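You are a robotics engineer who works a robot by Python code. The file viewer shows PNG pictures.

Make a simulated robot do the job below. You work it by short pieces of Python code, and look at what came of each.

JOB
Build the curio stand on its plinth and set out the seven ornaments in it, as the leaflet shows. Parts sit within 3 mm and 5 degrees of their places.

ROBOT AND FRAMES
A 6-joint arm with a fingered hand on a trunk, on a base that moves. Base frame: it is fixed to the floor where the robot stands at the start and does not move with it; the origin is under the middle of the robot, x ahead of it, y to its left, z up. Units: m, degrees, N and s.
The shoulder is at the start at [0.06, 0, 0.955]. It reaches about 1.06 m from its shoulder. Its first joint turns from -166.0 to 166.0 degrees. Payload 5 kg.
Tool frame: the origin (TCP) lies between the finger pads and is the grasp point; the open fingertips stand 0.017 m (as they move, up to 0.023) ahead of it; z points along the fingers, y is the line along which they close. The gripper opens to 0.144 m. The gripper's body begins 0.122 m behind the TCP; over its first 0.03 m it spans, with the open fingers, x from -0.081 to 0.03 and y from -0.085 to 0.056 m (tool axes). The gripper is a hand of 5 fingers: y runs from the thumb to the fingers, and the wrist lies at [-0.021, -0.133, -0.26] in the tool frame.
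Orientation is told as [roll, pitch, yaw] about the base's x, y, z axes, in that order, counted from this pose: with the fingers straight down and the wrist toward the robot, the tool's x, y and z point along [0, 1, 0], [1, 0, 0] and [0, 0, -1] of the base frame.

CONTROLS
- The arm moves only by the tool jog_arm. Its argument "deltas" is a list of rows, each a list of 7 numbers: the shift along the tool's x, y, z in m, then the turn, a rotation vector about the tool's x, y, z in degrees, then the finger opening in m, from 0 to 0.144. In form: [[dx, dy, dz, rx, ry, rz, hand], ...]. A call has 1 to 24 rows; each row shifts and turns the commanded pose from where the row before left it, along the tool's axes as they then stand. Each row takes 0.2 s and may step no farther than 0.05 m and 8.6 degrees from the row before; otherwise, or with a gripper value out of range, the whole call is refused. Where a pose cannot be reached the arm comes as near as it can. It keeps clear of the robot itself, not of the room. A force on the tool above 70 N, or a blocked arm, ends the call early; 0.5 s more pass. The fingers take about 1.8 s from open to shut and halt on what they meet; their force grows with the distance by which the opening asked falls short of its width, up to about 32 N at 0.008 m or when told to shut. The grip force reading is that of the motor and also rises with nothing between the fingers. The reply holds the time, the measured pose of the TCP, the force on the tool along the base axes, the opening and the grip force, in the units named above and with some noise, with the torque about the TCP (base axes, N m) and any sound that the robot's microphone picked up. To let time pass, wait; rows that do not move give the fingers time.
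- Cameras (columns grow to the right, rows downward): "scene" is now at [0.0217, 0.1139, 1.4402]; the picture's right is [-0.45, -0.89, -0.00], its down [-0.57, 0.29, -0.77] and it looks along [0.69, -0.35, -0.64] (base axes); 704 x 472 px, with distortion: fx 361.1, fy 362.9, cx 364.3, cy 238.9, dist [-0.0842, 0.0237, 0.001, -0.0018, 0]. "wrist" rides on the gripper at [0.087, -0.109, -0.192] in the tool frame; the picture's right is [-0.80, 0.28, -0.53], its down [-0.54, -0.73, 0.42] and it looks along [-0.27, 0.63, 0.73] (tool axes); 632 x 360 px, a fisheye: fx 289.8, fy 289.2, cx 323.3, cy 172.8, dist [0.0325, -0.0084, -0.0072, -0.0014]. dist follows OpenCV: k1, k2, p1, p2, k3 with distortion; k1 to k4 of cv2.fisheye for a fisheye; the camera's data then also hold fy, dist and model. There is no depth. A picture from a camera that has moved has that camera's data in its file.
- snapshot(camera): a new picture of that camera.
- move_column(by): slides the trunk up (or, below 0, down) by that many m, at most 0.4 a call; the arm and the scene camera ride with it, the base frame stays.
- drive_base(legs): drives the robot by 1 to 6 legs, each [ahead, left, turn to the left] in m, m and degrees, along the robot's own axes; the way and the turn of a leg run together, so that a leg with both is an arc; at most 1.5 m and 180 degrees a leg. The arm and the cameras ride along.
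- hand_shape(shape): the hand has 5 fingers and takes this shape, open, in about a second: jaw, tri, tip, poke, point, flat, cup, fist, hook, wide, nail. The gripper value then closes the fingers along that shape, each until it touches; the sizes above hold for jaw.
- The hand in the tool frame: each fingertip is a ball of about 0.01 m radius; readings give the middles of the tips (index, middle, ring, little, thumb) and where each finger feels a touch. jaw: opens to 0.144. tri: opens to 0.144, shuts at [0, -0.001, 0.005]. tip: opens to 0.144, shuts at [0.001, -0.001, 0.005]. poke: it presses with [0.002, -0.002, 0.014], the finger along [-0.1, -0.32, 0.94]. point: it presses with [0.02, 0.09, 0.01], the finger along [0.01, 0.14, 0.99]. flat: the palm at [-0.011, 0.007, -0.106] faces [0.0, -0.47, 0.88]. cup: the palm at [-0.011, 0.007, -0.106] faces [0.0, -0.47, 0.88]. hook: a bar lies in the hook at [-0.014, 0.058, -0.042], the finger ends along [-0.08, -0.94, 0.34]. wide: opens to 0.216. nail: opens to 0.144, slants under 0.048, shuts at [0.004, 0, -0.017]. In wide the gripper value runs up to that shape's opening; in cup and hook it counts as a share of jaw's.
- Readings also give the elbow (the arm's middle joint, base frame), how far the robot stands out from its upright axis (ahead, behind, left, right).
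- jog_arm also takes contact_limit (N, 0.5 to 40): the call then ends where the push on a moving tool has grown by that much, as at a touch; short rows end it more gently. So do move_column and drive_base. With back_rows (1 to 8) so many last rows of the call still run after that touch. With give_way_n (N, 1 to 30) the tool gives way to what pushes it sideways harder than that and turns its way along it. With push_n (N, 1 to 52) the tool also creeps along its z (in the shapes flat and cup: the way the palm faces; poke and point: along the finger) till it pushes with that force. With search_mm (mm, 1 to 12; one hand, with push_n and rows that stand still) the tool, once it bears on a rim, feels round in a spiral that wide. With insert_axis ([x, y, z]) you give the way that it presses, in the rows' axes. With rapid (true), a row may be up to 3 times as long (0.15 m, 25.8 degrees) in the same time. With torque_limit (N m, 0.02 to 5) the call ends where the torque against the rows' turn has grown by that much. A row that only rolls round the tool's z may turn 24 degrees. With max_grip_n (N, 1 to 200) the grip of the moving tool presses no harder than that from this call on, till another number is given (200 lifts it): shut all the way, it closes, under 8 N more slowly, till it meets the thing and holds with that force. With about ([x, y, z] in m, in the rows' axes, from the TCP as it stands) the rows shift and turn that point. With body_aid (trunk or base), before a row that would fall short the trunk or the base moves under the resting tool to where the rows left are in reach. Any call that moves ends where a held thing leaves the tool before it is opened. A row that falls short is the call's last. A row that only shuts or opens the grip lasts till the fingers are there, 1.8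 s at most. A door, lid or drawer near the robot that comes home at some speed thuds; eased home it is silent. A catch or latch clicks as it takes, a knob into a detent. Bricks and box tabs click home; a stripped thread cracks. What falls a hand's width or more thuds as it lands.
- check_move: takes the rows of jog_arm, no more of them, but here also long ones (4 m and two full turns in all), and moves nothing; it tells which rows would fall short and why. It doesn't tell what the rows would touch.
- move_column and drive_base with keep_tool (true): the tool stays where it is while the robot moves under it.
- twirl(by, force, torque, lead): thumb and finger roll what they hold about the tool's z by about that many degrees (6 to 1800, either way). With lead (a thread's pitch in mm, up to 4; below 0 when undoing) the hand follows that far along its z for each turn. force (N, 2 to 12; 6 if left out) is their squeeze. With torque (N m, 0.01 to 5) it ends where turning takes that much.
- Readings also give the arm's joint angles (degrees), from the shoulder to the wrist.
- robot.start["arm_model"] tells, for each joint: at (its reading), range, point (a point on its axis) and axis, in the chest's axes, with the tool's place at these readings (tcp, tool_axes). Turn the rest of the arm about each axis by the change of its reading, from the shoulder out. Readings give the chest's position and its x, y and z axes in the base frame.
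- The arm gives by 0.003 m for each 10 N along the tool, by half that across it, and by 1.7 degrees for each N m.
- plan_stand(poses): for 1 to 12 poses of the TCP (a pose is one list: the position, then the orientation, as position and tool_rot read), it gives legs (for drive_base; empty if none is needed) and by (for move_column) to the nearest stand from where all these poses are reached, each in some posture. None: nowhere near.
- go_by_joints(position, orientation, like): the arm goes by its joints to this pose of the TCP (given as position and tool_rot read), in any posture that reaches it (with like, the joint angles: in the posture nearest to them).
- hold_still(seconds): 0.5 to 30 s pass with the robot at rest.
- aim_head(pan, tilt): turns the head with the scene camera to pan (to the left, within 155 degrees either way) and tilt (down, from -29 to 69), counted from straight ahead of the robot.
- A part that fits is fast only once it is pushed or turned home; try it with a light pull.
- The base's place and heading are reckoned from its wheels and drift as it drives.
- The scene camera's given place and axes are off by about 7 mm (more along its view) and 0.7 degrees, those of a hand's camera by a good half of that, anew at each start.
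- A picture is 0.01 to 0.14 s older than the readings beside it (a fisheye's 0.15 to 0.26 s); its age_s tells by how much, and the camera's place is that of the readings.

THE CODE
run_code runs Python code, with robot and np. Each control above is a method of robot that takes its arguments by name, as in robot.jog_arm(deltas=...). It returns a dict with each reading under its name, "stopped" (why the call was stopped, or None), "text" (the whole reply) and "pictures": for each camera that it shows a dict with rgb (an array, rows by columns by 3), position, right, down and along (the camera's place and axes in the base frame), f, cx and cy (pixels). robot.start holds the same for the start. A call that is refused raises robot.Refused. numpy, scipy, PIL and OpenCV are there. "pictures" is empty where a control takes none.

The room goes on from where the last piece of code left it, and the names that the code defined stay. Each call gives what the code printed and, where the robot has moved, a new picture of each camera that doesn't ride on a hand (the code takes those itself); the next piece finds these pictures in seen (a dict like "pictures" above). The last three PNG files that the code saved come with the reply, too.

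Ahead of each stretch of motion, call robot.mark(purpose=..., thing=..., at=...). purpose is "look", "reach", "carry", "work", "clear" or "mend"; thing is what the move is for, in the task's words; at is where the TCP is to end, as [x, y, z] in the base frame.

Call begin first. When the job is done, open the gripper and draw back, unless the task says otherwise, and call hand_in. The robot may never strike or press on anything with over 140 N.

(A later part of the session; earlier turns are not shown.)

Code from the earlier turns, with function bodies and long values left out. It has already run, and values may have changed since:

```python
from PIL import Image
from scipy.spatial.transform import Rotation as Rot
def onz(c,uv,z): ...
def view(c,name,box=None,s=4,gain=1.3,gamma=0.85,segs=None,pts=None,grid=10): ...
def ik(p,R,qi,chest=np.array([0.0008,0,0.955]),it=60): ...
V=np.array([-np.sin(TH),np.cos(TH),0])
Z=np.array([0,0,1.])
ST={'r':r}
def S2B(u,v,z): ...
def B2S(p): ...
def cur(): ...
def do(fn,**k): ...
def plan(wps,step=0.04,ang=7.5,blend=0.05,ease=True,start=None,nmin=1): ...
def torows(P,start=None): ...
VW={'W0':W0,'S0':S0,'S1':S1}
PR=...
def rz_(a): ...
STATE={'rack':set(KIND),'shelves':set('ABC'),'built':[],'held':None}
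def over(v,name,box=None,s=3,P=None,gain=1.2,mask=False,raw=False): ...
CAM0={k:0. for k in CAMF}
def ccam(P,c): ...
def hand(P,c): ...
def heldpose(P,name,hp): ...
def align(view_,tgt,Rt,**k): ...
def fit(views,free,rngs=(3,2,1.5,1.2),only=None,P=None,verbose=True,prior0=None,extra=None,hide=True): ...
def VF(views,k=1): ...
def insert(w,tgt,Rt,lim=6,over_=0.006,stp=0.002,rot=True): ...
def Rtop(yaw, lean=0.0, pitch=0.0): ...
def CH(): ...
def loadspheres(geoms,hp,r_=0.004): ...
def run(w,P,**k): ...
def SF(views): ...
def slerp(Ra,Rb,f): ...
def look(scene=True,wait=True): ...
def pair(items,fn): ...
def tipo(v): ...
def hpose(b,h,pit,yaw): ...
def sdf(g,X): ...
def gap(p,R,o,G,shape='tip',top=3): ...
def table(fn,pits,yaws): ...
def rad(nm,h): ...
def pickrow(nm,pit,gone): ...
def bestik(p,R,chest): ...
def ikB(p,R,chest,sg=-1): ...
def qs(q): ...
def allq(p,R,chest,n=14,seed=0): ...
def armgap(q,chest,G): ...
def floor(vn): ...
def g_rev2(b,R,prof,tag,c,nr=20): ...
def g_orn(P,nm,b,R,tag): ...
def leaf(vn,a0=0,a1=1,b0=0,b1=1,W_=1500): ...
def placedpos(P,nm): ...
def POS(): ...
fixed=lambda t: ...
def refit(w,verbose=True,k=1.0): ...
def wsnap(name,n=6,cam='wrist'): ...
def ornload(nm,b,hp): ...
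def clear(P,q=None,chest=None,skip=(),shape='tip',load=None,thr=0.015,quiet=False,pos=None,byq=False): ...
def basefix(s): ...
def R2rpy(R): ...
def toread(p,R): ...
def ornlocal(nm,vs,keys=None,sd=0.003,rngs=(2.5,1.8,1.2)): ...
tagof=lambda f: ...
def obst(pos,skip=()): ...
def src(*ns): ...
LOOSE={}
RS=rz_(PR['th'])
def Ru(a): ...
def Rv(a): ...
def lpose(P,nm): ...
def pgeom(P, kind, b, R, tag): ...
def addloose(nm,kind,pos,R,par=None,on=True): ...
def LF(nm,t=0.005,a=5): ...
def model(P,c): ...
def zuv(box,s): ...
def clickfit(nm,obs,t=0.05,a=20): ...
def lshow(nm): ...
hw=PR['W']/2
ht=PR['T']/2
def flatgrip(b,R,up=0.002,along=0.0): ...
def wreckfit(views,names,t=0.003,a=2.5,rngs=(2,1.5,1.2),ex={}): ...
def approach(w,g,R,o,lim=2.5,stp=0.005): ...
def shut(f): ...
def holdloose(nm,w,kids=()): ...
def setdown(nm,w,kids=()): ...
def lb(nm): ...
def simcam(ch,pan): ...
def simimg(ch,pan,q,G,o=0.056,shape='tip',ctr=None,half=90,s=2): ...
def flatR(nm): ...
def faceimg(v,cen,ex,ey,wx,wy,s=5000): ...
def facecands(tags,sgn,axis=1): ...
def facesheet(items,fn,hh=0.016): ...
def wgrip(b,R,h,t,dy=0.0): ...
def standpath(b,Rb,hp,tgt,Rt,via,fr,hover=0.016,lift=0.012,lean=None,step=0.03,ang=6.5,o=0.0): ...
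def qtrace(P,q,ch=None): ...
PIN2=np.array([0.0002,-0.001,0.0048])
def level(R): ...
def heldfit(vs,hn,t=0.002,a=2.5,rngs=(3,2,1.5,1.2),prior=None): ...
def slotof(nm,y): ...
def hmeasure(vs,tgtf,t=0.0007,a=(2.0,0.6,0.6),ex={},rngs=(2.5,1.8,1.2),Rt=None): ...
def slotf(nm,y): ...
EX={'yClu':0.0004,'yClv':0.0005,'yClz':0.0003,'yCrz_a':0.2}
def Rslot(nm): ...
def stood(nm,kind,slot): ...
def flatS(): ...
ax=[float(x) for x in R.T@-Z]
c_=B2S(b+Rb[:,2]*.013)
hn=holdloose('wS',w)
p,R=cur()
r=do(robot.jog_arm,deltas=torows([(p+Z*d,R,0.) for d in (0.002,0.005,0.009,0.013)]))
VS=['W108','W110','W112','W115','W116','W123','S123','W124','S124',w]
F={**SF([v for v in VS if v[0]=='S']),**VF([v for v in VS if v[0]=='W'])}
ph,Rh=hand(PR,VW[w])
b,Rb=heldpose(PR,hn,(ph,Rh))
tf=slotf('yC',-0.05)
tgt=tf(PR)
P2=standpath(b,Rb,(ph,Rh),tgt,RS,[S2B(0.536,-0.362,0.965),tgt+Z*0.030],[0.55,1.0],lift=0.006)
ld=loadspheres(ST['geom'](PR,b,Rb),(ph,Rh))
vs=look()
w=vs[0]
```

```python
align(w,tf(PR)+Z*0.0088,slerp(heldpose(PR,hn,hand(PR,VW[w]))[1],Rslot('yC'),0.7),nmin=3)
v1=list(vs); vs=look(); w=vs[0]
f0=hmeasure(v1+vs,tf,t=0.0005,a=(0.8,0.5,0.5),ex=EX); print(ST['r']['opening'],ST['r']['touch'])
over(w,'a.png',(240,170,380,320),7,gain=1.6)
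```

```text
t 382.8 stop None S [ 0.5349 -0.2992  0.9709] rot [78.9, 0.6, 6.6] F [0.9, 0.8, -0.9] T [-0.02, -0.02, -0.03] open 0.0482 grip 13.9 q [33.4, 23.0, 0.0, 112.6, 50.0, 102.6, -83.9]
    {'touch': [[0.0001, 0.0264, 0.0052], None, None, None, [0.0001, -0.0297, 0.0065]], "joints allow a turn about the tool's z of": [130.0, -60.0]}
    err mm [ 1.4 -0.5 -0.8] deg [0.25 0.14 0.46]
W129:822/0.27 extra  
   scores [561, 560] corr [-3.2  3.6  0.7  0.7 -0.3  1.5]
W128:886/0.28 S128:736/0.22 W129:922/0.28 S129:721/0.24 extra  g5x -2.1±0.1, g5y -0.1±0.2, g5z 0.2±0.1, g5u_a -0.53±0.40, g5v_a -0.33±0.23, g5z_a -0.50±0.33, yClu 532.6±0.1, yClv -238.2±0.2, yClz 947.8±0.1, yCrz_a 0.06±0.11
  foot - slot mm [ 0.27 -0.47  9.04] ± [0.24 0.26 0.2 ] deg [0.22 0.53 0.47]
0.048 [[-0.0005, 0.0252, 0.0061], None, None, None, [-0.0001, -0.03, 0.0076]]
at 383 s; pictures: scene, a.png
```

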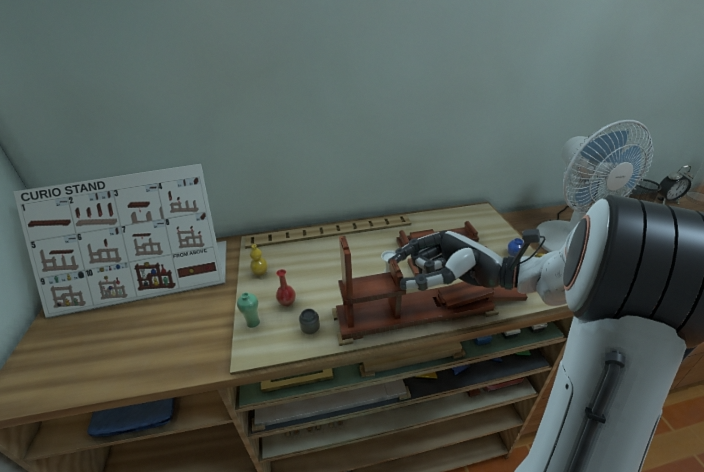

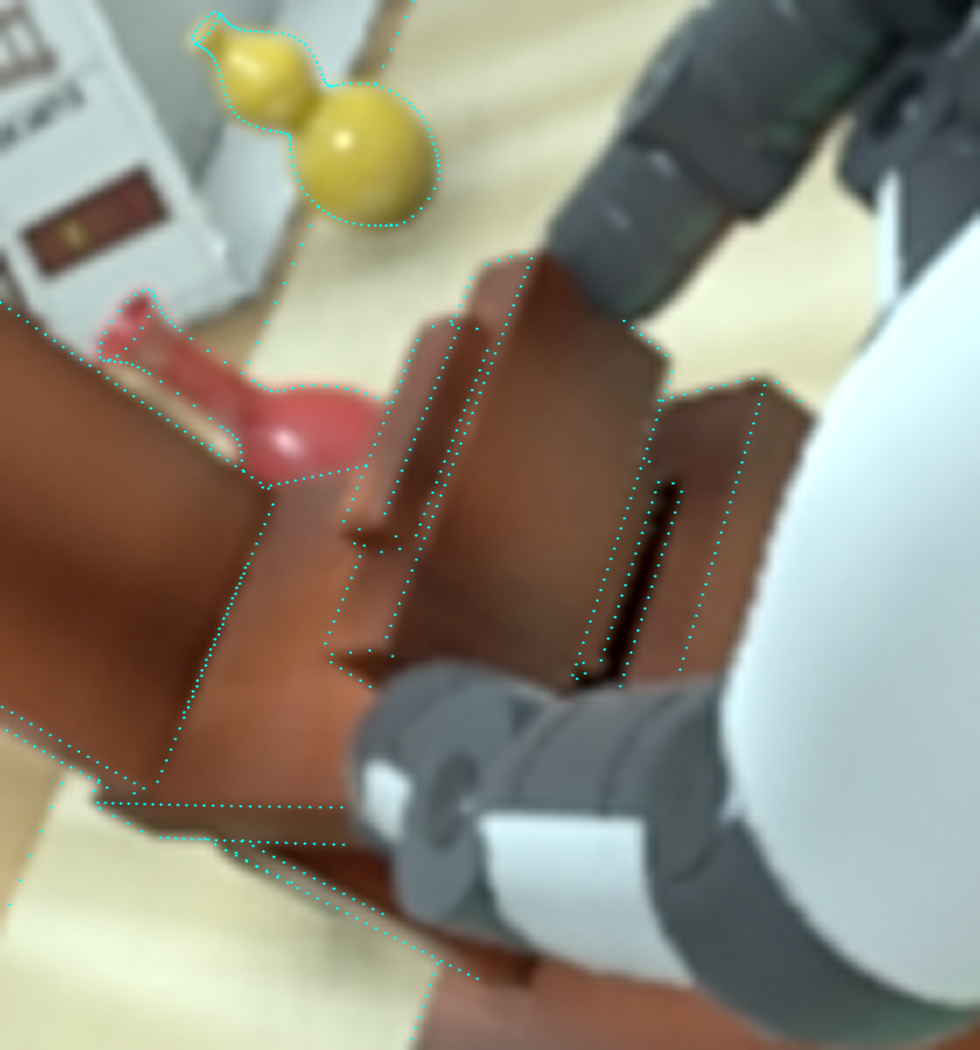

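```python
r=insert(w,tf(PR),RS,lim=2.5,over_=0.003,rot=False)
vs=look(); w=vs[0]
f0=hmeasure(vs,tf,a=(1.5,0.5,0.5),t=0.0005,ex=EX); print(ST['r']['mean force'])
over(w,'a.png',(240,170,380,320),7,gain=1.6); view(VW[vs[1]],'b.png',(330,230,450,330),9,1.6)
```

```text
t 384.1 stop stopped in row 2: the held thing left the tool; the commanded pose is now the measured one S [ 0.5346 -0.2986  0.9714] rot [78.9, 0.6, 6.5] F [-0.1, -0.3, -0.8] T [0.02, -0.01, 0.02] open 0.0209 grip 0.0 q [33.4, 22.9, 0.0, 112.7, 50.1, 102.5, -83.9]
    {"joints allow a turn about the tool's z of": [130.0, -60.0], 'stopped in row 2': 'the held thing left the tool; the commanded pose is now the measured one'}
    moved [-0.3  0.4  0.3] to go was 9.0
W130:825/0.27 extra  
   scores [558, 558] corr [-3.   3.8  0.7  0.5 -0.3  1.6]
W130:840/0.27 S130:728/0.24 extra  g5x -2.1±0.5, g5y 0.3±0.4, g5z 0.1±0.3, g5u_a 1.01±1.16, g5v_a -0.39±0.47, g5z_a -0.47±0.48, yClu 532.7±0.2, yClv -238.3±0.2, yClz 947.7±0.2, yCrz_a 0.10±0.14
  foot - slot mm [-0.04  0.97  9.65] ± [0.56 0.46 0.42] deg [1.75 0.47 0.48]
[-0.04, -0.08, 0.0]
at 385 s; pictures: scene, a.png, b.png
```

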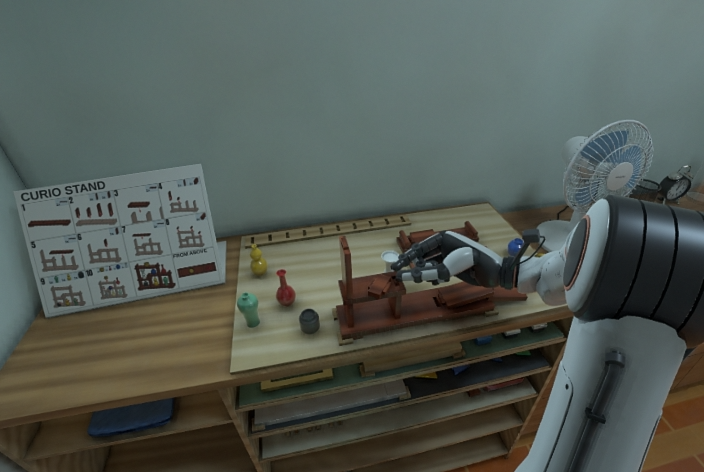

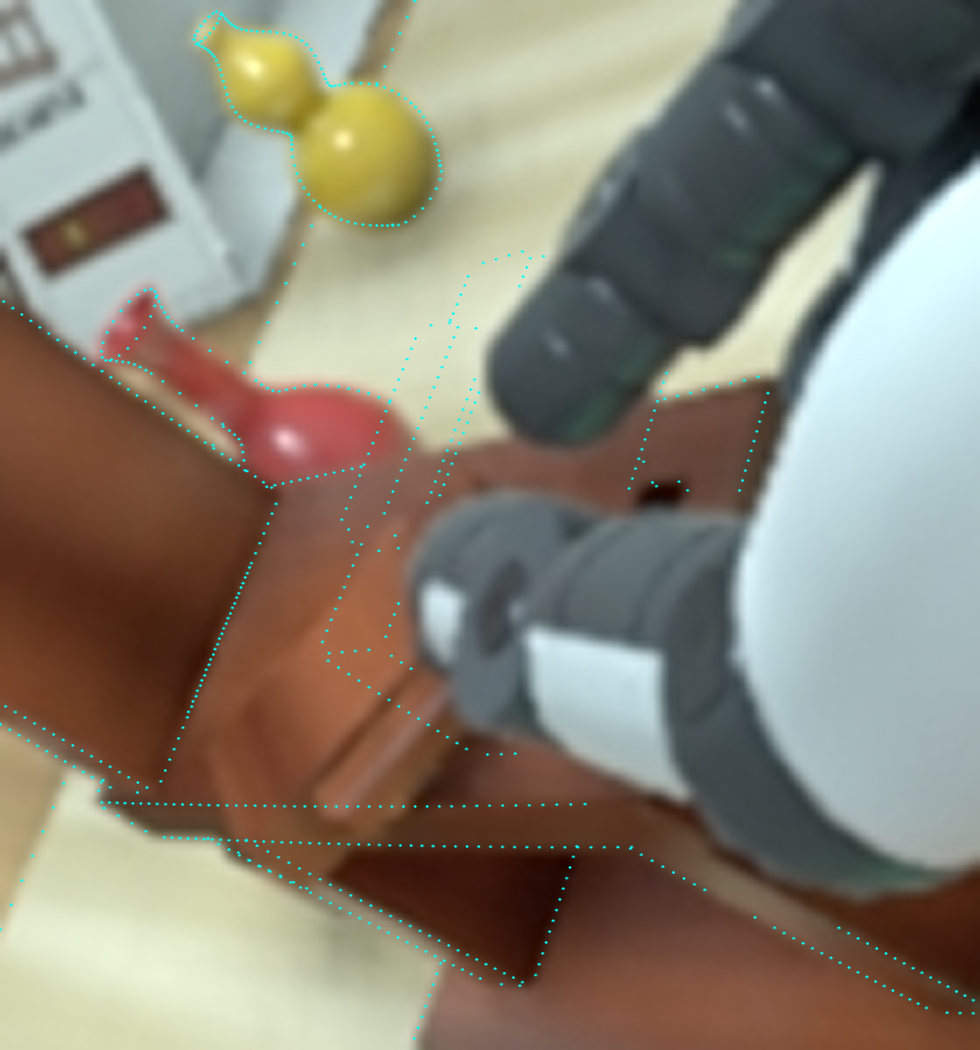

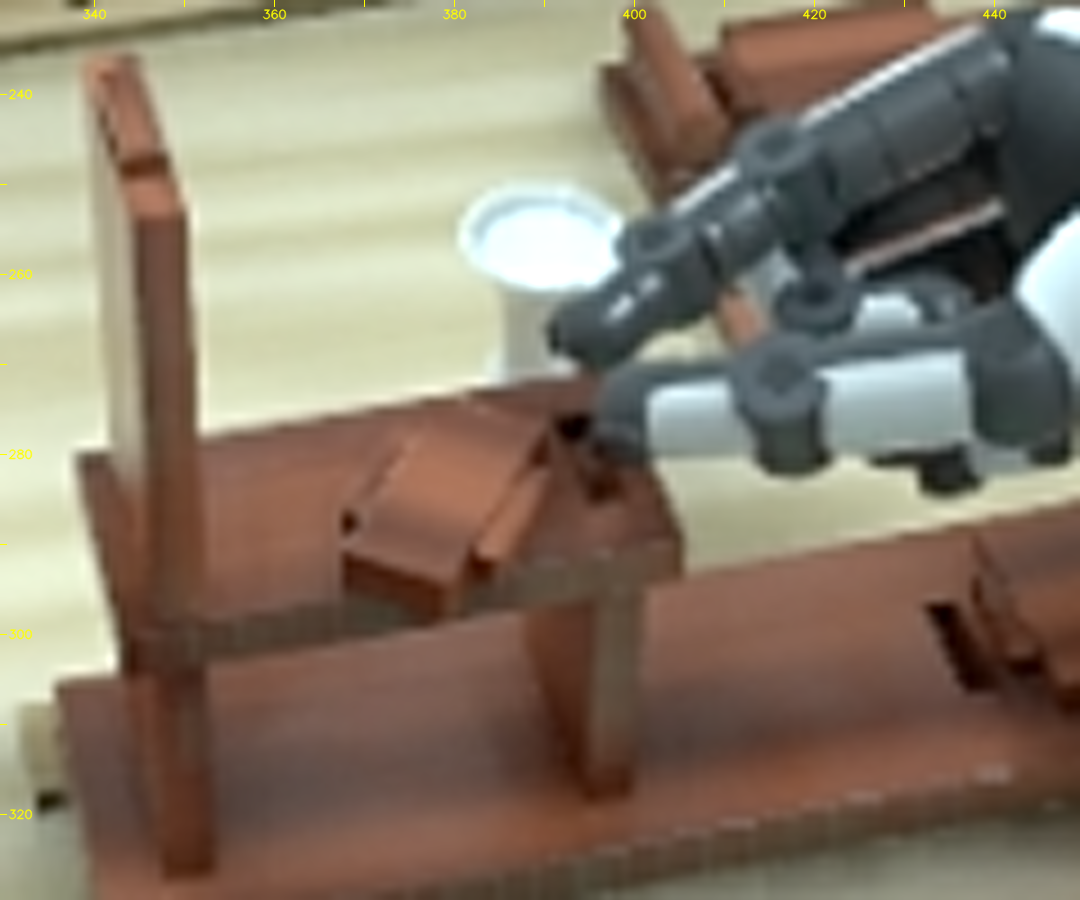

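```python
STATE['held']=None; ST['o']=0.021
w,sv=vs
for v in vs: VW[v]['state']['held']=None
b_=zuv((330,230),9); a=zuv((240,170),7)
for uv in ((352,540),(452,585),(545,420),(440,405)): print(np.round(B2S(onz(ccam(PR,VW[sv]),b_(*uv),0.960)[0])*1e3,1))
addloose('zS','S',(0.525,-0.255,0.954),rz_(-45)@Ru(-90)@RS)
# top end to the left: local z toward +V, local y down
clickfit('zS',[(sv,b_(352,540),(-hw,-ht,.013)),(sv,b_(452,585),(-hw,-ht,-.013)),(sv,b_(545,420),(hw,-ht,-.013)),(sv,b_(440,405),(hw,-ht,.013))],t=0.004,a=4)
for v in vs: VW[v]['state']['loose']=set(STATE['loose'])
wreckfit(vs,['zS'],t=0.002,a=2,rngs=(3,2,1.5,1.2)); wreckfit(vs,['yC','yU'],t=0.001,a=0.5)
over(w,'a.png',(240,200,380,320),8,gain=1.8,raw=False); over(sv,'b.png',(340,255,420,315),13,gain=1.6)
```

```text
[ 507.6 -227.5  960. ]
[ 489.4 -245.1  960. ]
[ 535.1 -278.3  960. ]
[ 545.5 -256.6  960. ]
zS [-1.   0.6  0.1 -0.6  0.6  0.7  0.6 -1.1]
   zS S at [ 523.2 -253.   950.9] x [ 0.785 -0.62  -0.017] y [-0.021  0.    -1.   ] z [ 0.62   0.785 -0.013]
   zS S at [ 521.6 -251.7  952.2] x [ 0.79  -0.614  0.   ] y [ 0.01   0.013 -1.   ] z [0.614 0.789 0.017]
   yC C at [ 532.8 -238.3  947.7] x [ 1.     0.001 -0.004] y [-0.001  1.    -0.005] z [0.004 0.005 1.   ]
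   yU T at [ 532.1 -188.7 1003.6] x [ 1.     0.006 -0.   ] y [-0.006  1.    -0.002] z [-0.     0.002  1.   ]
at 385 s; pictures: a.png, b.png
```

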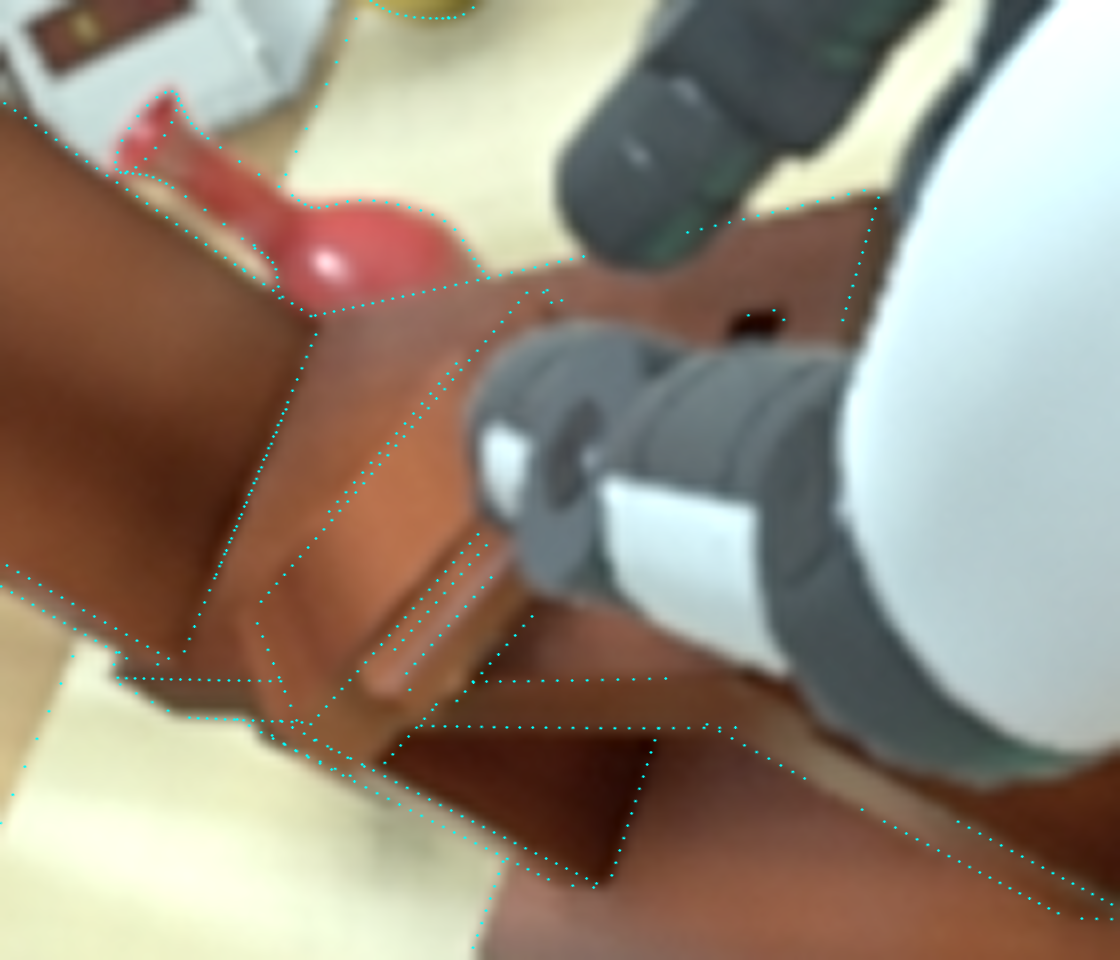

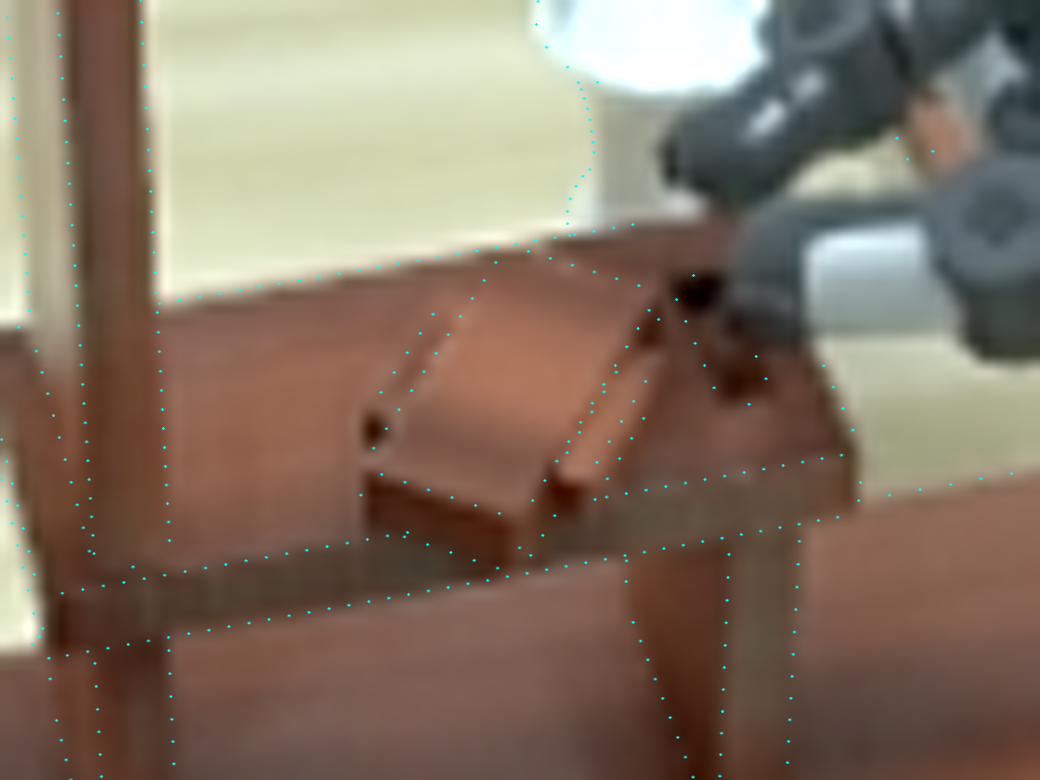

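```python
def flatfit(nm,views,z,rngs=(3,2,1.5,1.2),t=0.002,a=2):
    b,R=lpose(PR,nm); x=R[:,0].copy(); x[2]=0; x/=np.linalg.norm(x); y=Z*np.sign(R[2,1]); LOOSE[nm]['R']=np.c_[x,y,np.cross(x,y)]
    PR.update({nm+'lz':z,nm+'ru_a':0.,nm+'rv_a':0.,nm+'rz_a':0.})
    F={**SF([v for v in views if v[0]=='S']),**VF([v for v in views if v[0]=='W']),nm+'lu':t,nm+'lv':t,nm+'rz_a':a}
    fit(views,F,rngs=rngs,prior0=CAM0,only=fixed); lshow(nm)
addloose('zS','S',(0.519,-0.251,0.954),rz_(-38)@Ru(-90)@RS)
flatfit('zS',vs,0.9540)
over(w,'a.png',(240,200,380,320),8,gain=1.8,raw=False); over(sv,'b.png',(340,255,420,315),13,gain=1.6)
bz,Rz_=lpose(PR,'zS'); T=[]
for v in (w,sv):
    im=faceimg(v,bz+Z*.006,Rz_[:,0],Rz_[:,2],0.031,0.02); T.append(np.uint8(np.clip((im/im[60:140,60:200].mean()-1)*220+110,0,255)))
b0,R0_=lpose(PR,'wS'); im=faceimg('W124',b0+Z*.006,R0_[:,0],R0_[:,2],0.031,0.02); T.append(np.uint8(np.clip((im/im[60:140,60:200].mean()-1)*220+110,0,255)))
Image.fromarray(np.concatenate(T,1)).save('c.png')
```

```text
W130:902/0.25 S130:753/0.24 extra  zSlu 519.1±0.2, zSlv -250.6±0.3, zSrz_a 0.67±0.90
   zS S at [ 519.1 -250.6  954. ] x [ 0.793 -0.609  0.   ] y [ 0.  0. -1.] z [0.609 0.793 0.   ]
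at 385 s; pictures: a.png, b.png, c.png
```

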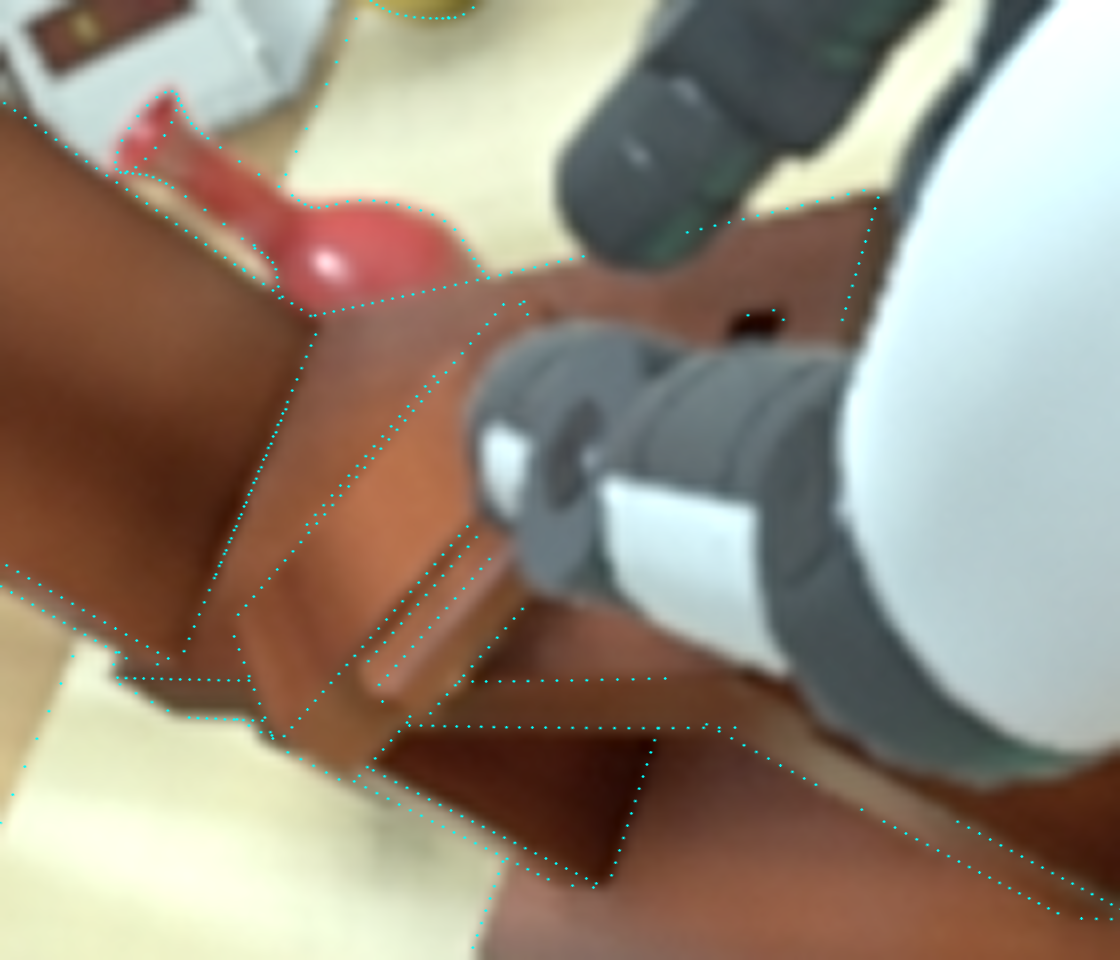

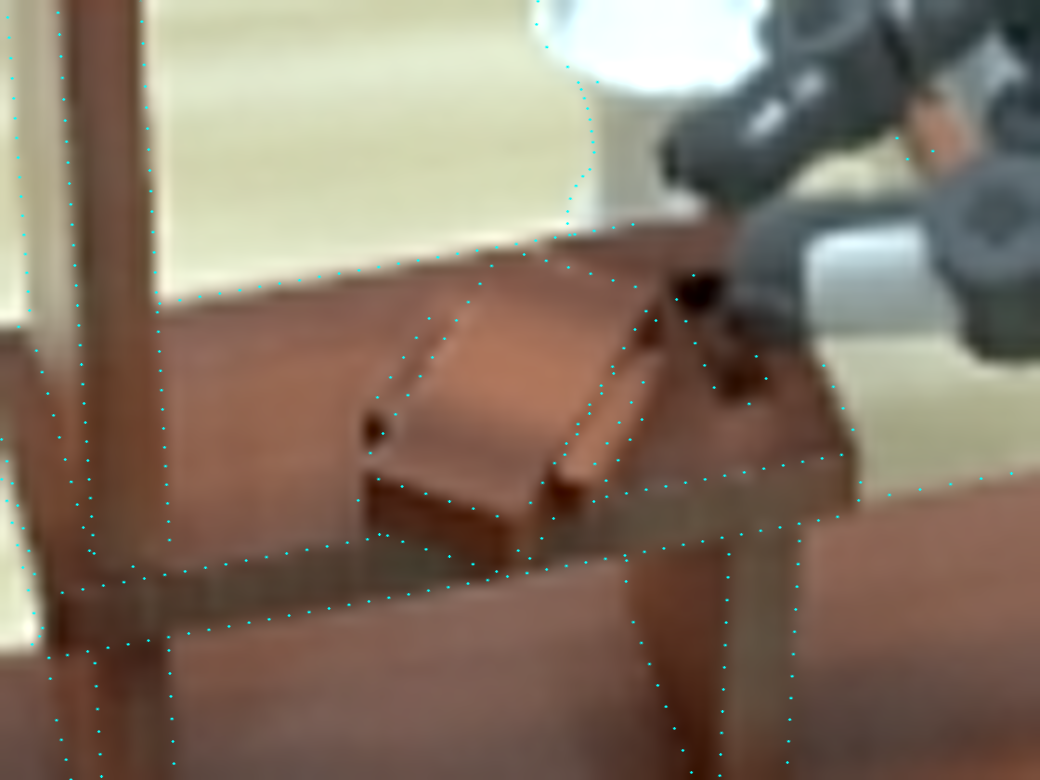

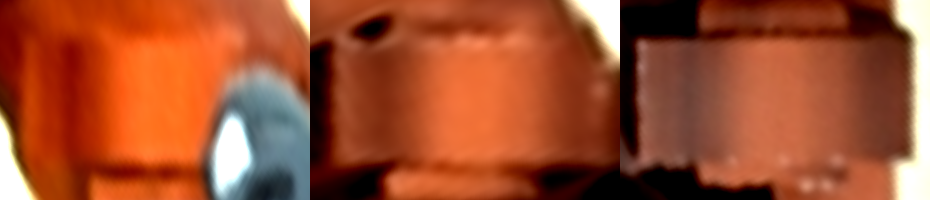

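```python
def Sgrip(t=-8,lean=4.0,up=0.0052):
    c_,R=lpose(PR,'zS'); Rb=R@np.diag([1,-1,-1.]); Rh=Rb@RS.T@Ru(-90)@Ru(t)@Rtop(PR['th'],lean)
    idx=np.array([0.0002,0.034,0.006]); mid=np.array([0.0002,-0.001,0.005])
    p=c_+R[:,2]*0.0005-Rh@mid; p=p+Z*(c_[2]+up-(p+Rh@idx)[2]); return p,Rh
print(Rtop(0,4)@np.array([0,-.04,0]))
for t in (0,-4,-8,-12):
    g,Rg=Sgrip(t); print(t,gap(g,Rg,0.066,obst(POS()),'tip',6),np.round(ik(g,Rg,[5,0,0,120,-16,30,20],CH(),100)[0]))
    c_,R=lpose(PR,'zS'); dR=RS@R.T; p1=tf(PR)+Z*.013+dR@(g-c_); print('    ',gap(p1,dR@Rg,0.066,obst(POS(),('zS','zSt','zSb')),'tip',4))
```

```text
[-0.0399  0.     -0.0028]
0 [(np.float64(2.0), 'indextip', 'yC'), (np.float64(5.9), 'thumbtip', 'zS'), (np.float64(12.0), 'indextip', 'y2t'), (np.float64(12.0), 'thumb', 'yU'), (np.float64(15.4), 'indextip', 'y2'), (np.float64(21.7), 'thumbtip', 'zSt')] [-18. -10.   0. 120. -57.  58.  56.]
     [(np.float64(-0.6), 'palm', 'x3'), (np.float64(8.7), 'thumbtip', 'yC'), (np.float64(8.8), 'palm', 'x3b'), (np.float64(14.8), 'palm', 'plinth')]
-4 [(np.float64(1.8), 'indextip', 'yC'), (np.float64(5.0), 'thumb', 'yU'), (np.float64(5.9), 'thumbtip', 'zS'), (np.float64(12.1), 'indextip', 'y2t'), (np.float64(15.3), 'thumb', 'yUt'), (np.float64(15.5), 'indextip', 'y2')] [-20.  -8.   0. 118. -60.  63.  55.]
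     [(np.float64(8.4), 'palm', 'x3'), (np.float64(8.6), 'thumbtip', 'yC'), (np.float64(15.7), 'little', 'x3b'), (np.float64(19.3), 'thumbtip', 'y2')]
-8 [(np.float64(-1.9), 'thumb', 'yU'), (np.float64(1.5), 'indextip', 'yC'), (np.float64(5.9), 'thumbtip', 'zS'), (np.float64(8.5), 'thumb', 'yUt'), (np.float64(12.3), 'indextip', 'y2t'), (np.float64(15.7), 'indextip', 'y2')] [-21.  -6.   0. 115. -63.  67.  52.]
     [(np.float64(8.5), 'thumbtip', 'yC'), (np.float64(16.1), 'palm', 'x3'), (np.float64(19.0), 'thumbtip', 'y2'), (np.float64(21.0), 'little', 'x3b')]
-12 [(np.float64(-8.8), 'thumb', 'yU'), (np.float64(0.8), 'thumb', 'yUt'), (np.float64(1.3), 'indextip', 'yC'), (np.float64(5.9), 'thumbtip', 'zS'), (np.float64(12.5), 'indextip', 'y2t'), (np.float64(15.5), 'indextip', 'y2')] [-23.  -3.   0. 113. -65.  72.  50.]
     [(np.float64(8.4), 'thumbtip', 'yC'), (np.float64(18.6), 'thumbtip', 'y2'), (np.float64(24.2), 'palm', 'x3'), (np.float64(25.3), 'thumbtip', 'y2t')]
at 385 s; pictures: none, as the robot has not moved
```

```python
g,Rg=Sgrip(4,3.0,0.0056); ph,Rh=hand(PR,VW[w]); print(gap(g,Rg,0.066,obst(POS()),'tip',5))
P=plan([(ph+Z*0.02-V*0.012,slerp(Rh,Rg,0.15),0.04),(g+Z*0.05-V*0.025,slerp(Rh,Rg,0.75),0.066),(g+Z*0.03,Rg,0.066)],start=(ph,Rh),ang=7)
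q,best,em=clear(P,shape='tip',thr=0.025); print(np.round(qtrace(P,ST['r']['joint angles'])).astype(int)[:,4:].T)
```

```text
[(np.float64(2.1), 'indextip', 'yC'), (np.float64(6.0), 'thumbtip', 'zS'), (np.float64(12.1), 'indextip', 'y2t'), (np.float64(15.4), 'indextip', 'y2'), (np.float64(19.2), 'thumb', 'yU')]
n 13 ik err 0.0000 q end [-16 -13   0 118 -51  58  51] q4 112..121 q5 -50..50 q6 43..98 q7 -80..51 max step 18 | thumb/yC 15@0, index/yC 16@0, thumb/zSb 19@0, thumb/zS 20@12, thumb/yU 23@12, index/zS 25@12, thumb/y2t 25@0
[[ 51  50  50  49  47  42  35  23   8 -11 -29 -44 -51]
 [ 98  91  83  75  67  60  53  47  44  44  47  54  58]
 [-80 -74 -68 -61 -53 -43 -31 -17   1  19  35  47  51]]
at 385 s; pictures: none, as the robot has not moved
```

```python
robot.mark(purpose='mend',thing='slipped short upright',at=[float(x) for x in g])
run(w,P); v1=list(vs)
vs=look(); w=vs[0]
flatfit('zS',v1+vs,0.9540,t=0.001,a=1.5,rngs=(2,1.5,1.2))
g,Rg=Sgrip(4,3.0,0.0056); ph,Rh=hand(PR,VW[w]); print(np.round(B2S(ph-g)*1e3,1),np.round(np.degrees(Rot.from_matrix(Rg.T@Rh).as_rotvec()),2),ST['r']['fingertips'])
over(w,'a.png',(130,110,420,350),4,gain=1.5)
```

```text
t 387.9 stop None S [ 0.5159 -0.2506  0.9939] rot [4.5, -3.1, -32.4] F [0.5, -0.2, -0.4] T [0.01, -0.01, -0.01] open 0.0625 grip 0.0 q [-15.2, -14.4, 0.0, 119.1, -50.7, 57.2, 51.4]
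    {"joints allow a turn about the tool's z of": [190.0, -30.0]}
W131:899/0.35 extra  
   scores [566, 567] corr [ 0.5 -0.1  0.   0.3 -1.5 -0.9]
W130:906/0.25 S130:754/0.23 W131:904/0.35 S131:543/0.20 extra  zSlu 519.7±0.2, zSlv -250.9±0.2, zSrz_a 0.50±0.47
   zS S at [ 519.7 -250.9  954. ] x [ 0.799 -0.602  0.   ] y [ 0.  0. -1.] z [0.602 0.799 0.   ]
[-1.5 -2.5 31.1] [-0.12  0.36  0.52] [[-0.0002, 0.0429, 0.0059], [-0.0113, -0.0051, -0.0675], [-0.0355, -0.0088, -0.0792], [-0.052, -0.0121, -0.088], [-0.0005, -0.0433, 0.0036]]
at 388 s; pictures: scene, a.png
```

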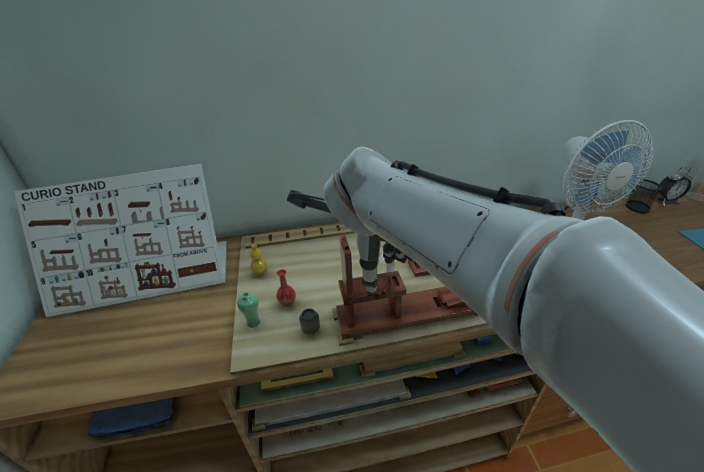

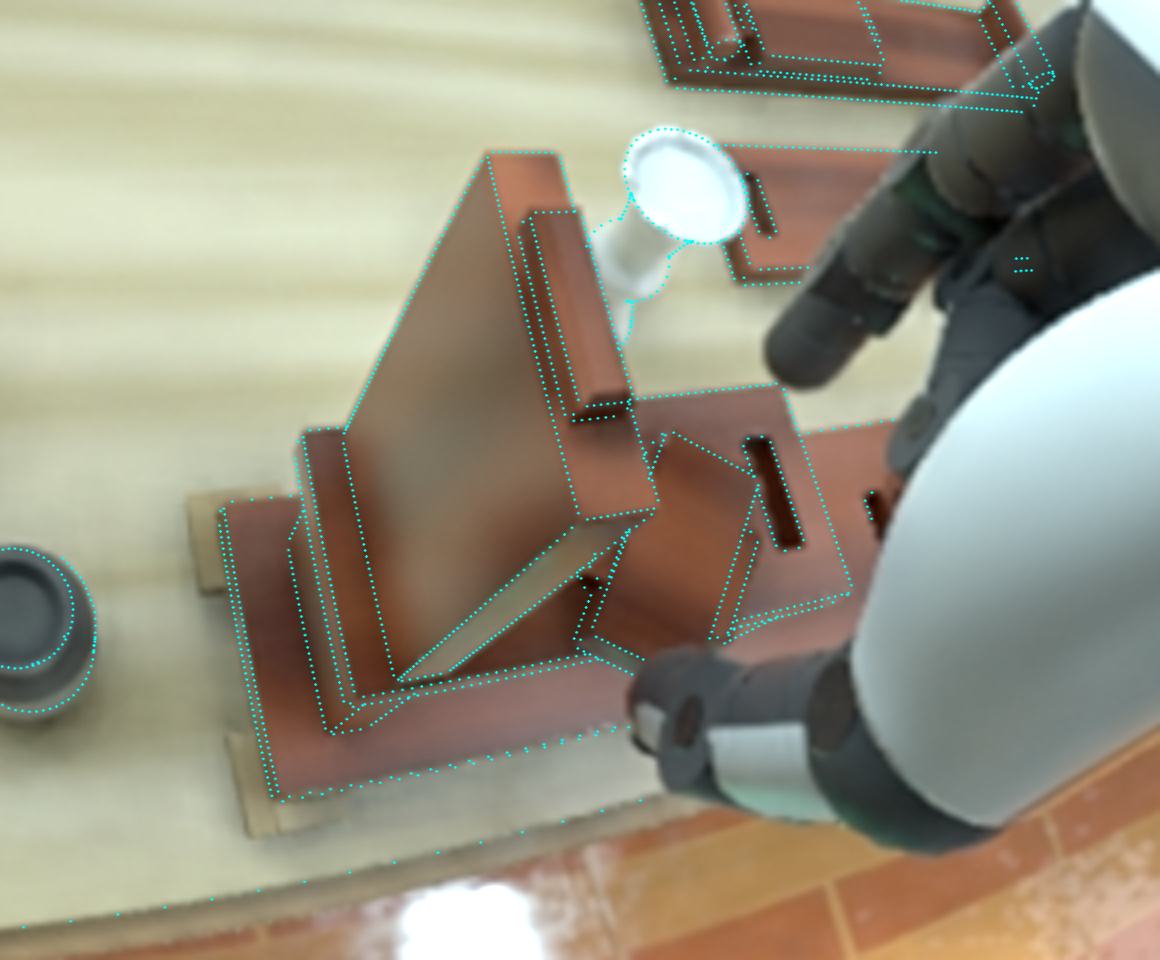

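```python
ST['o']=0.066
zs=[0.024,0.018,0.012,0.007,0.004,0.002,0.0]
r=do(robot.jog_arm,deltas=torows([(g+Z*z,Rg,0.066) for z in zs],start=(ph,Rh)),contact_limit=1.5)
vs=look(scene=False); w=vs[0]; ph,Rh=hand(PR,VW[w]); tips=np.array(ST['r']['fingertips']); c_,R=lpose(PR,'zS')
def tipsin(nm,w):
    ph,Rh=hand(PR,VW[w]); tips=np.array(VW[w]['r']['fingertips']); c_,R=lpose(PR,nm); print('tips in part (index, thumb)',np.round((ph+tips[[0,4]]@Rh.T-c_)@R*1e3,1).tolist(),VW[w]['r'].get('touch'),VW[w]['r'].get('mean force'))
tipsin('zS',w)
over(w,'a.png',(230,150,400,330),5,gain=1.5)
```

```text
t 390.4 stop None S [ 0.5179 -0.2491  0.9621] rot [4.0, -3.0, -31.8] F [0.1, 0.1, 0.6] T [-0.01, -0.01, 0.02] open 0.0625 grip 0.0 q [-15.6, -13.0, 0.0, 122.2, -52.0, 53.1, 55.9]
    {"joints allow a turn about the tool's z of": [190.0, -20.0]}
W132:904/0.39 extra  
   scores [542, 543] corr [-0.5  0.3 -0.6  0.3 -1.2 -0.4]
tips in part (index, thumb) [[43.1, -6.1, -0.0], [-43.1, -3.9, -0.4]] None [0.21, -0.07, -0.02]
at 391 s; pictures: scene, a.png
```

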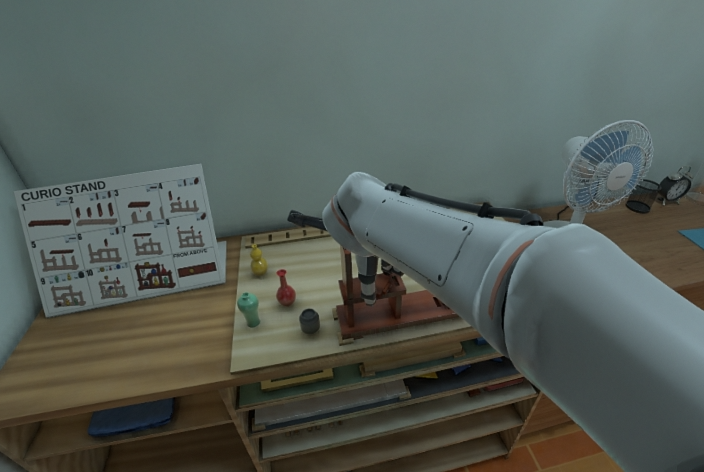

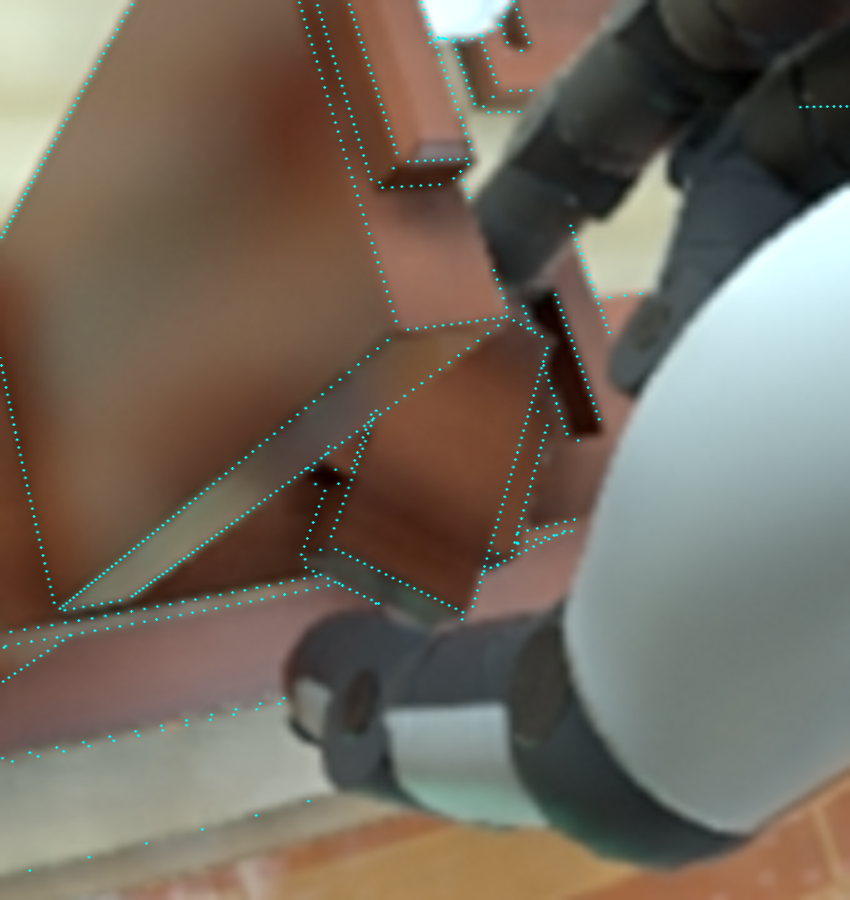

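```python
p,R=cur(); ST['o']=0.
r=do(robot.jog_arm,deltas=torows([(p-Z*0.0006,R,0.066),(p-Z*0.0006,R,0.0),(p-Z*0.0006,R,0.0)]),max_grip_n=6)
assert 0.049<r['opening']<0.057
ph=ph-Z*0.0006; c_,Rp=lpose(PR,'zS'); bC,RC_=lpose(PR,'yC'); c1=bC+RC_[:,1]*(-0.0405)+Z*0.006; R1=Rslot('yC')@RS.T@Ru(-90)@RS; dR=R1@Rp.T
p1=c1+dR@(ph-c_)
P=[(ph+Z*0.002,Rh,0.)]+plan([(ph+Z*0.005,Rh,0.),(p1+Z*0.005,dR@Rh,0.),(p1+Z*0.002,dR@Rh,0.)],start=(ph+Z*.002,Rh),blend=0.002,step=0.012,ang=7)
q,best,em=clear([(a,b,0.052) for a,b,o in P],shape='tip',thr=0.02,skip=('zS','zSt','zSb'))
robot.mark(purpose='mend',thing='slipped short upright',at=[float(x) for x in p1])
hn=holdloose('zS',w)
run((ph,Rh),P)
vs=look(); w=vs[0]; heldfit(vs,hn,t=0.001,a=2)
ph,Rh=hand(PR,VW[w]); b,Rb=heldpose(PR,hn,(ph,Rh)); print(np.round(B2S(b+Rb[:,2]*.013-c1)*1e3,1),np.round(B2S(np.degrees(Rot.from_matrix(Rb@R1.T).as_rotvec())),2),ST['r']['touch'],ST['r']['opening'])
over(w,'a.png',(230,150,400,330),5,gain=1.5)
```

```text
t 392.5 stop None S [ 0.5182 -0.2489  0.9616] rot [4.0, -3.0, -31.8] F [1.0, 0.1, 0.3] T [0.01, 0.02, -0.01] open 0.0509 grip 6.1 q [-15.6, -12.9, 0.0, 122.2, -52.0, 53.0, 56.0]
    {'mean force': [-0.36, 0.0, 0.41], 'touch': [[0.0008, 0.0282, 0.0061], None, None, None, [0.0001, -0.0269, 0.0043]], "joints allow a turn about the tool's z of": [190.0, -20.0]}
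n 8 ik err 0.0000 q end [  4 -11   0 120   7  38 -29] q4 120..122 q5 -51..6 q6 36..53 q7 -28..55 max step 18 | thumb/yC 3@7, index/yC 3@0, index/y2t 13@0, thumb/y2 14@7, index/y2 17@0, thumb/yU 20@0, thumb/y2t 20@7
t 394.7 stop None S [ 0.5308 -0.2762  0.9631] rot [4.2, -2.8, 5.1] F [-0.6, -0.5, 0.7] T [0.05, 0.01, 0.01] open 0.0511 grip 5.6 q [4.1, -11.8, 0.0, 121.0, 6.9, 37.8, -28.3]
    {'touch': [[0.0012, 0.0289, 0.0056], None, None, None, [0.0004, -0.027, 0.0045]], "joints allow a turn about the tool's z of": [0.0, -110.0]}
W133:875/0.30 extra  
   scores [564, 563] corr [ 1.5  2.9  1.5  0.1 -1.4  0.4]
W133:958/0.31 S133:692/0.20 extra  g6x -0.2±0.5, g6y -0.4±0.7, g6z -0.6±0.3, g6u_a -0.77±1.02, g6v_a -0.04±0.45, g6z_a -0.33±0.81
[1.4 0.1 1.5] [-0.66 -0.33 -0.09] [[0.0005, 0.0296, 0.0047], None, None, None, [0.0, -0.0268, 0.0049]] 0.0511
at 395 s; pictures: scene, a.png
```

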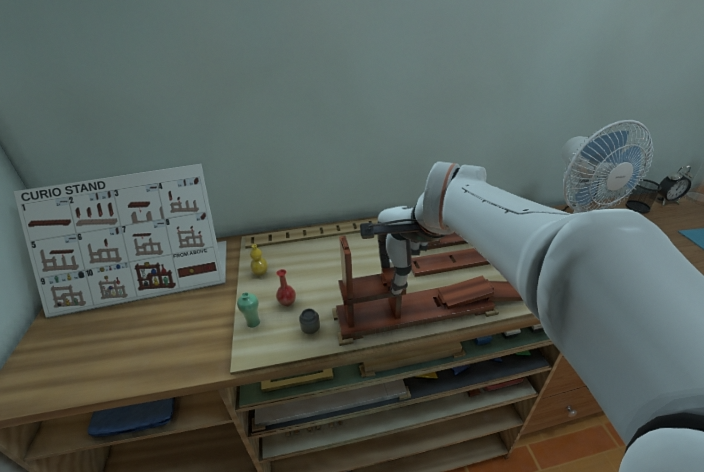

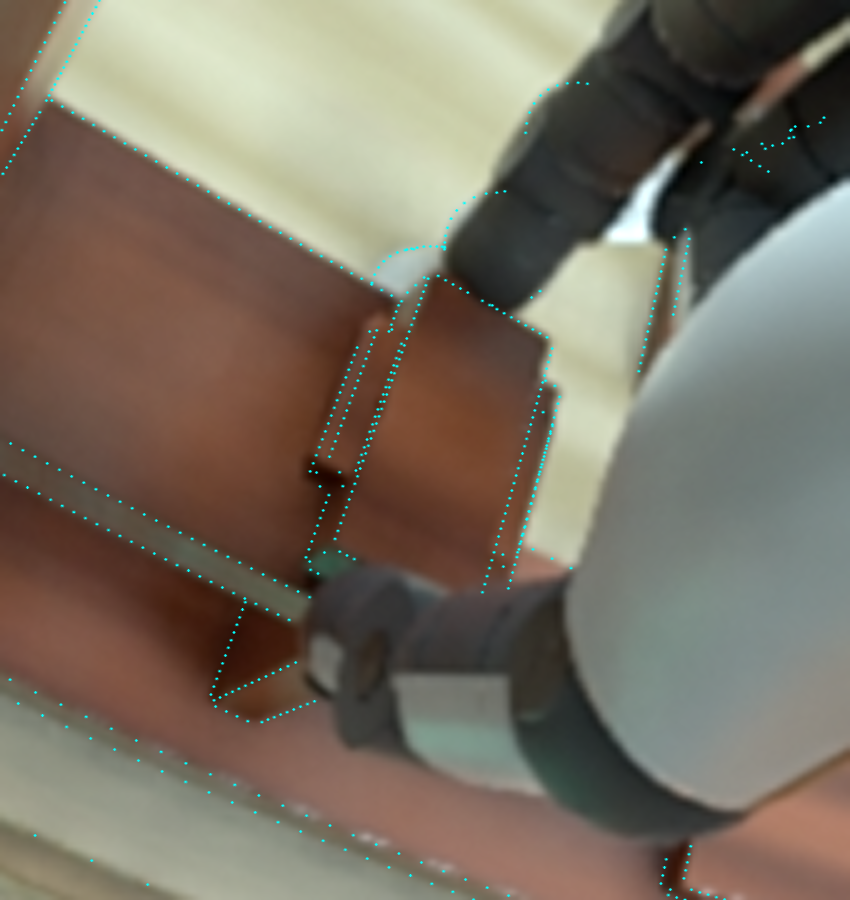

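```python
d=c1-(b+Rb[:,2]*.013)+Z*0.0002
r=do(robot.jog_arm,deltas=torows([(ph+d,Rh,0.),(ph+d,Rh,0.066)],start=(ph,Rh))); ST['o']=0.066
STATE['held']=None; addloose('zS2','S',B2S(c1),R1)
def Sgrip2(t=-14,lean=1.5,up=0.0028):
    c_,R=lpose(PR,'zS2'); Rb=R@np.diag([1,-1,-1.]); Rh=Rb@RS.T@Ru(-90)@Ru(t)@Rtop(PR['th'],lean)
    return c_+R[:,2]*0.001+Z*up-Rh@np.array([0.0002,0.0,0.005]),Rh
g,Rg=Sgrip2(); print(gap(g,Rg,0.066,obst(POS()),'tip',5))
P=plan([(g,Rg,0.066)],start=(ph+d,Rh),ang=7); q,best,em=clear(P,shape='tip',thr=0.02)
run((ph+d,Rh),P)
vs=look(); w=vs[0]; flatfit('zS2',vs,0.9540,t=0.001,a=1.5,rngs=(2,1.5,1.2)); tipsin('zS2',w)
over(w,'a.png',(230,150,400,330),5,gain=1.5)
```

```text
t 396.8 stop None S [ 0.5309 -0.2771  0.9628] rot [4.2, -2.8, 5.0] F [0.1, -0.2, 0.0] T [0.0, 0.0, 0.0] open 0.0648 grip 0.1 q [4.2, -11.9, 0.0, 121.2, 7.1, 37.8, -28.5]
    {"joints allow a turn about the tool's z of": [0.0, -110.0]}
[(np.float64(5.6), 'indextip', 'zS2'), (np.float64(6.0), 'indextip', 'yC'), (np.float64(16.8), 'thumbtip', 'y2'), (np.float64(20.7), 'indextip', 'zS2t'), (np.float64(22.3), 'indextip', 'zS2b')]
n 4 ik err 0.0000 q end [ -9 -11   0 120 -34  40   3] q4 119..120 q5 -33..0 q6 37..40 q7 -22..3 max step 13 | index/zS2 6@3, index/yC 6@3, thumb/zS2 7@0, thumb/yC 7@0, thumb/y2 16@0, index/y2 18@3
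t 398.1 stop None S [ 0.5306 -0.276   0.9602] rot [-14.2, -0.7, 5.9] F [0.7, -0.2, -0.4] T [-0.01, 0.01, 0.02] open 0.0648 grip 0.1 q [-8.8, -11.1, 0.0, 120.1, -34.4, 41.0, 3.0]
    {"joints allow a turn about the tool's z of": [170.0, -120.0]}
W134:980/0.41 extra  
   scores [524, 541] corr [-0.8  2.1  1.2  1.4 -0.7  0.1]
W134:975/0.38 S134:501/0.20 extra  zS2lu 533.1±0.2, zS2lv -279.7±0.1, zS2rz_a -0.12±0.42
   zS2 S at [ 533.1 -279.7  954. ] x [ 1.    -0.004  0.   ] y [ 0.  0. -1.] z [0.004 1.    0.   ]
tips in part (index, thumb) [[42.6, -2.7, 0.8], [-45.7, -3.8, 0.3]] None [0.02, 0.11, -0.38]
at 399 s; pictures: scene, a.png
```

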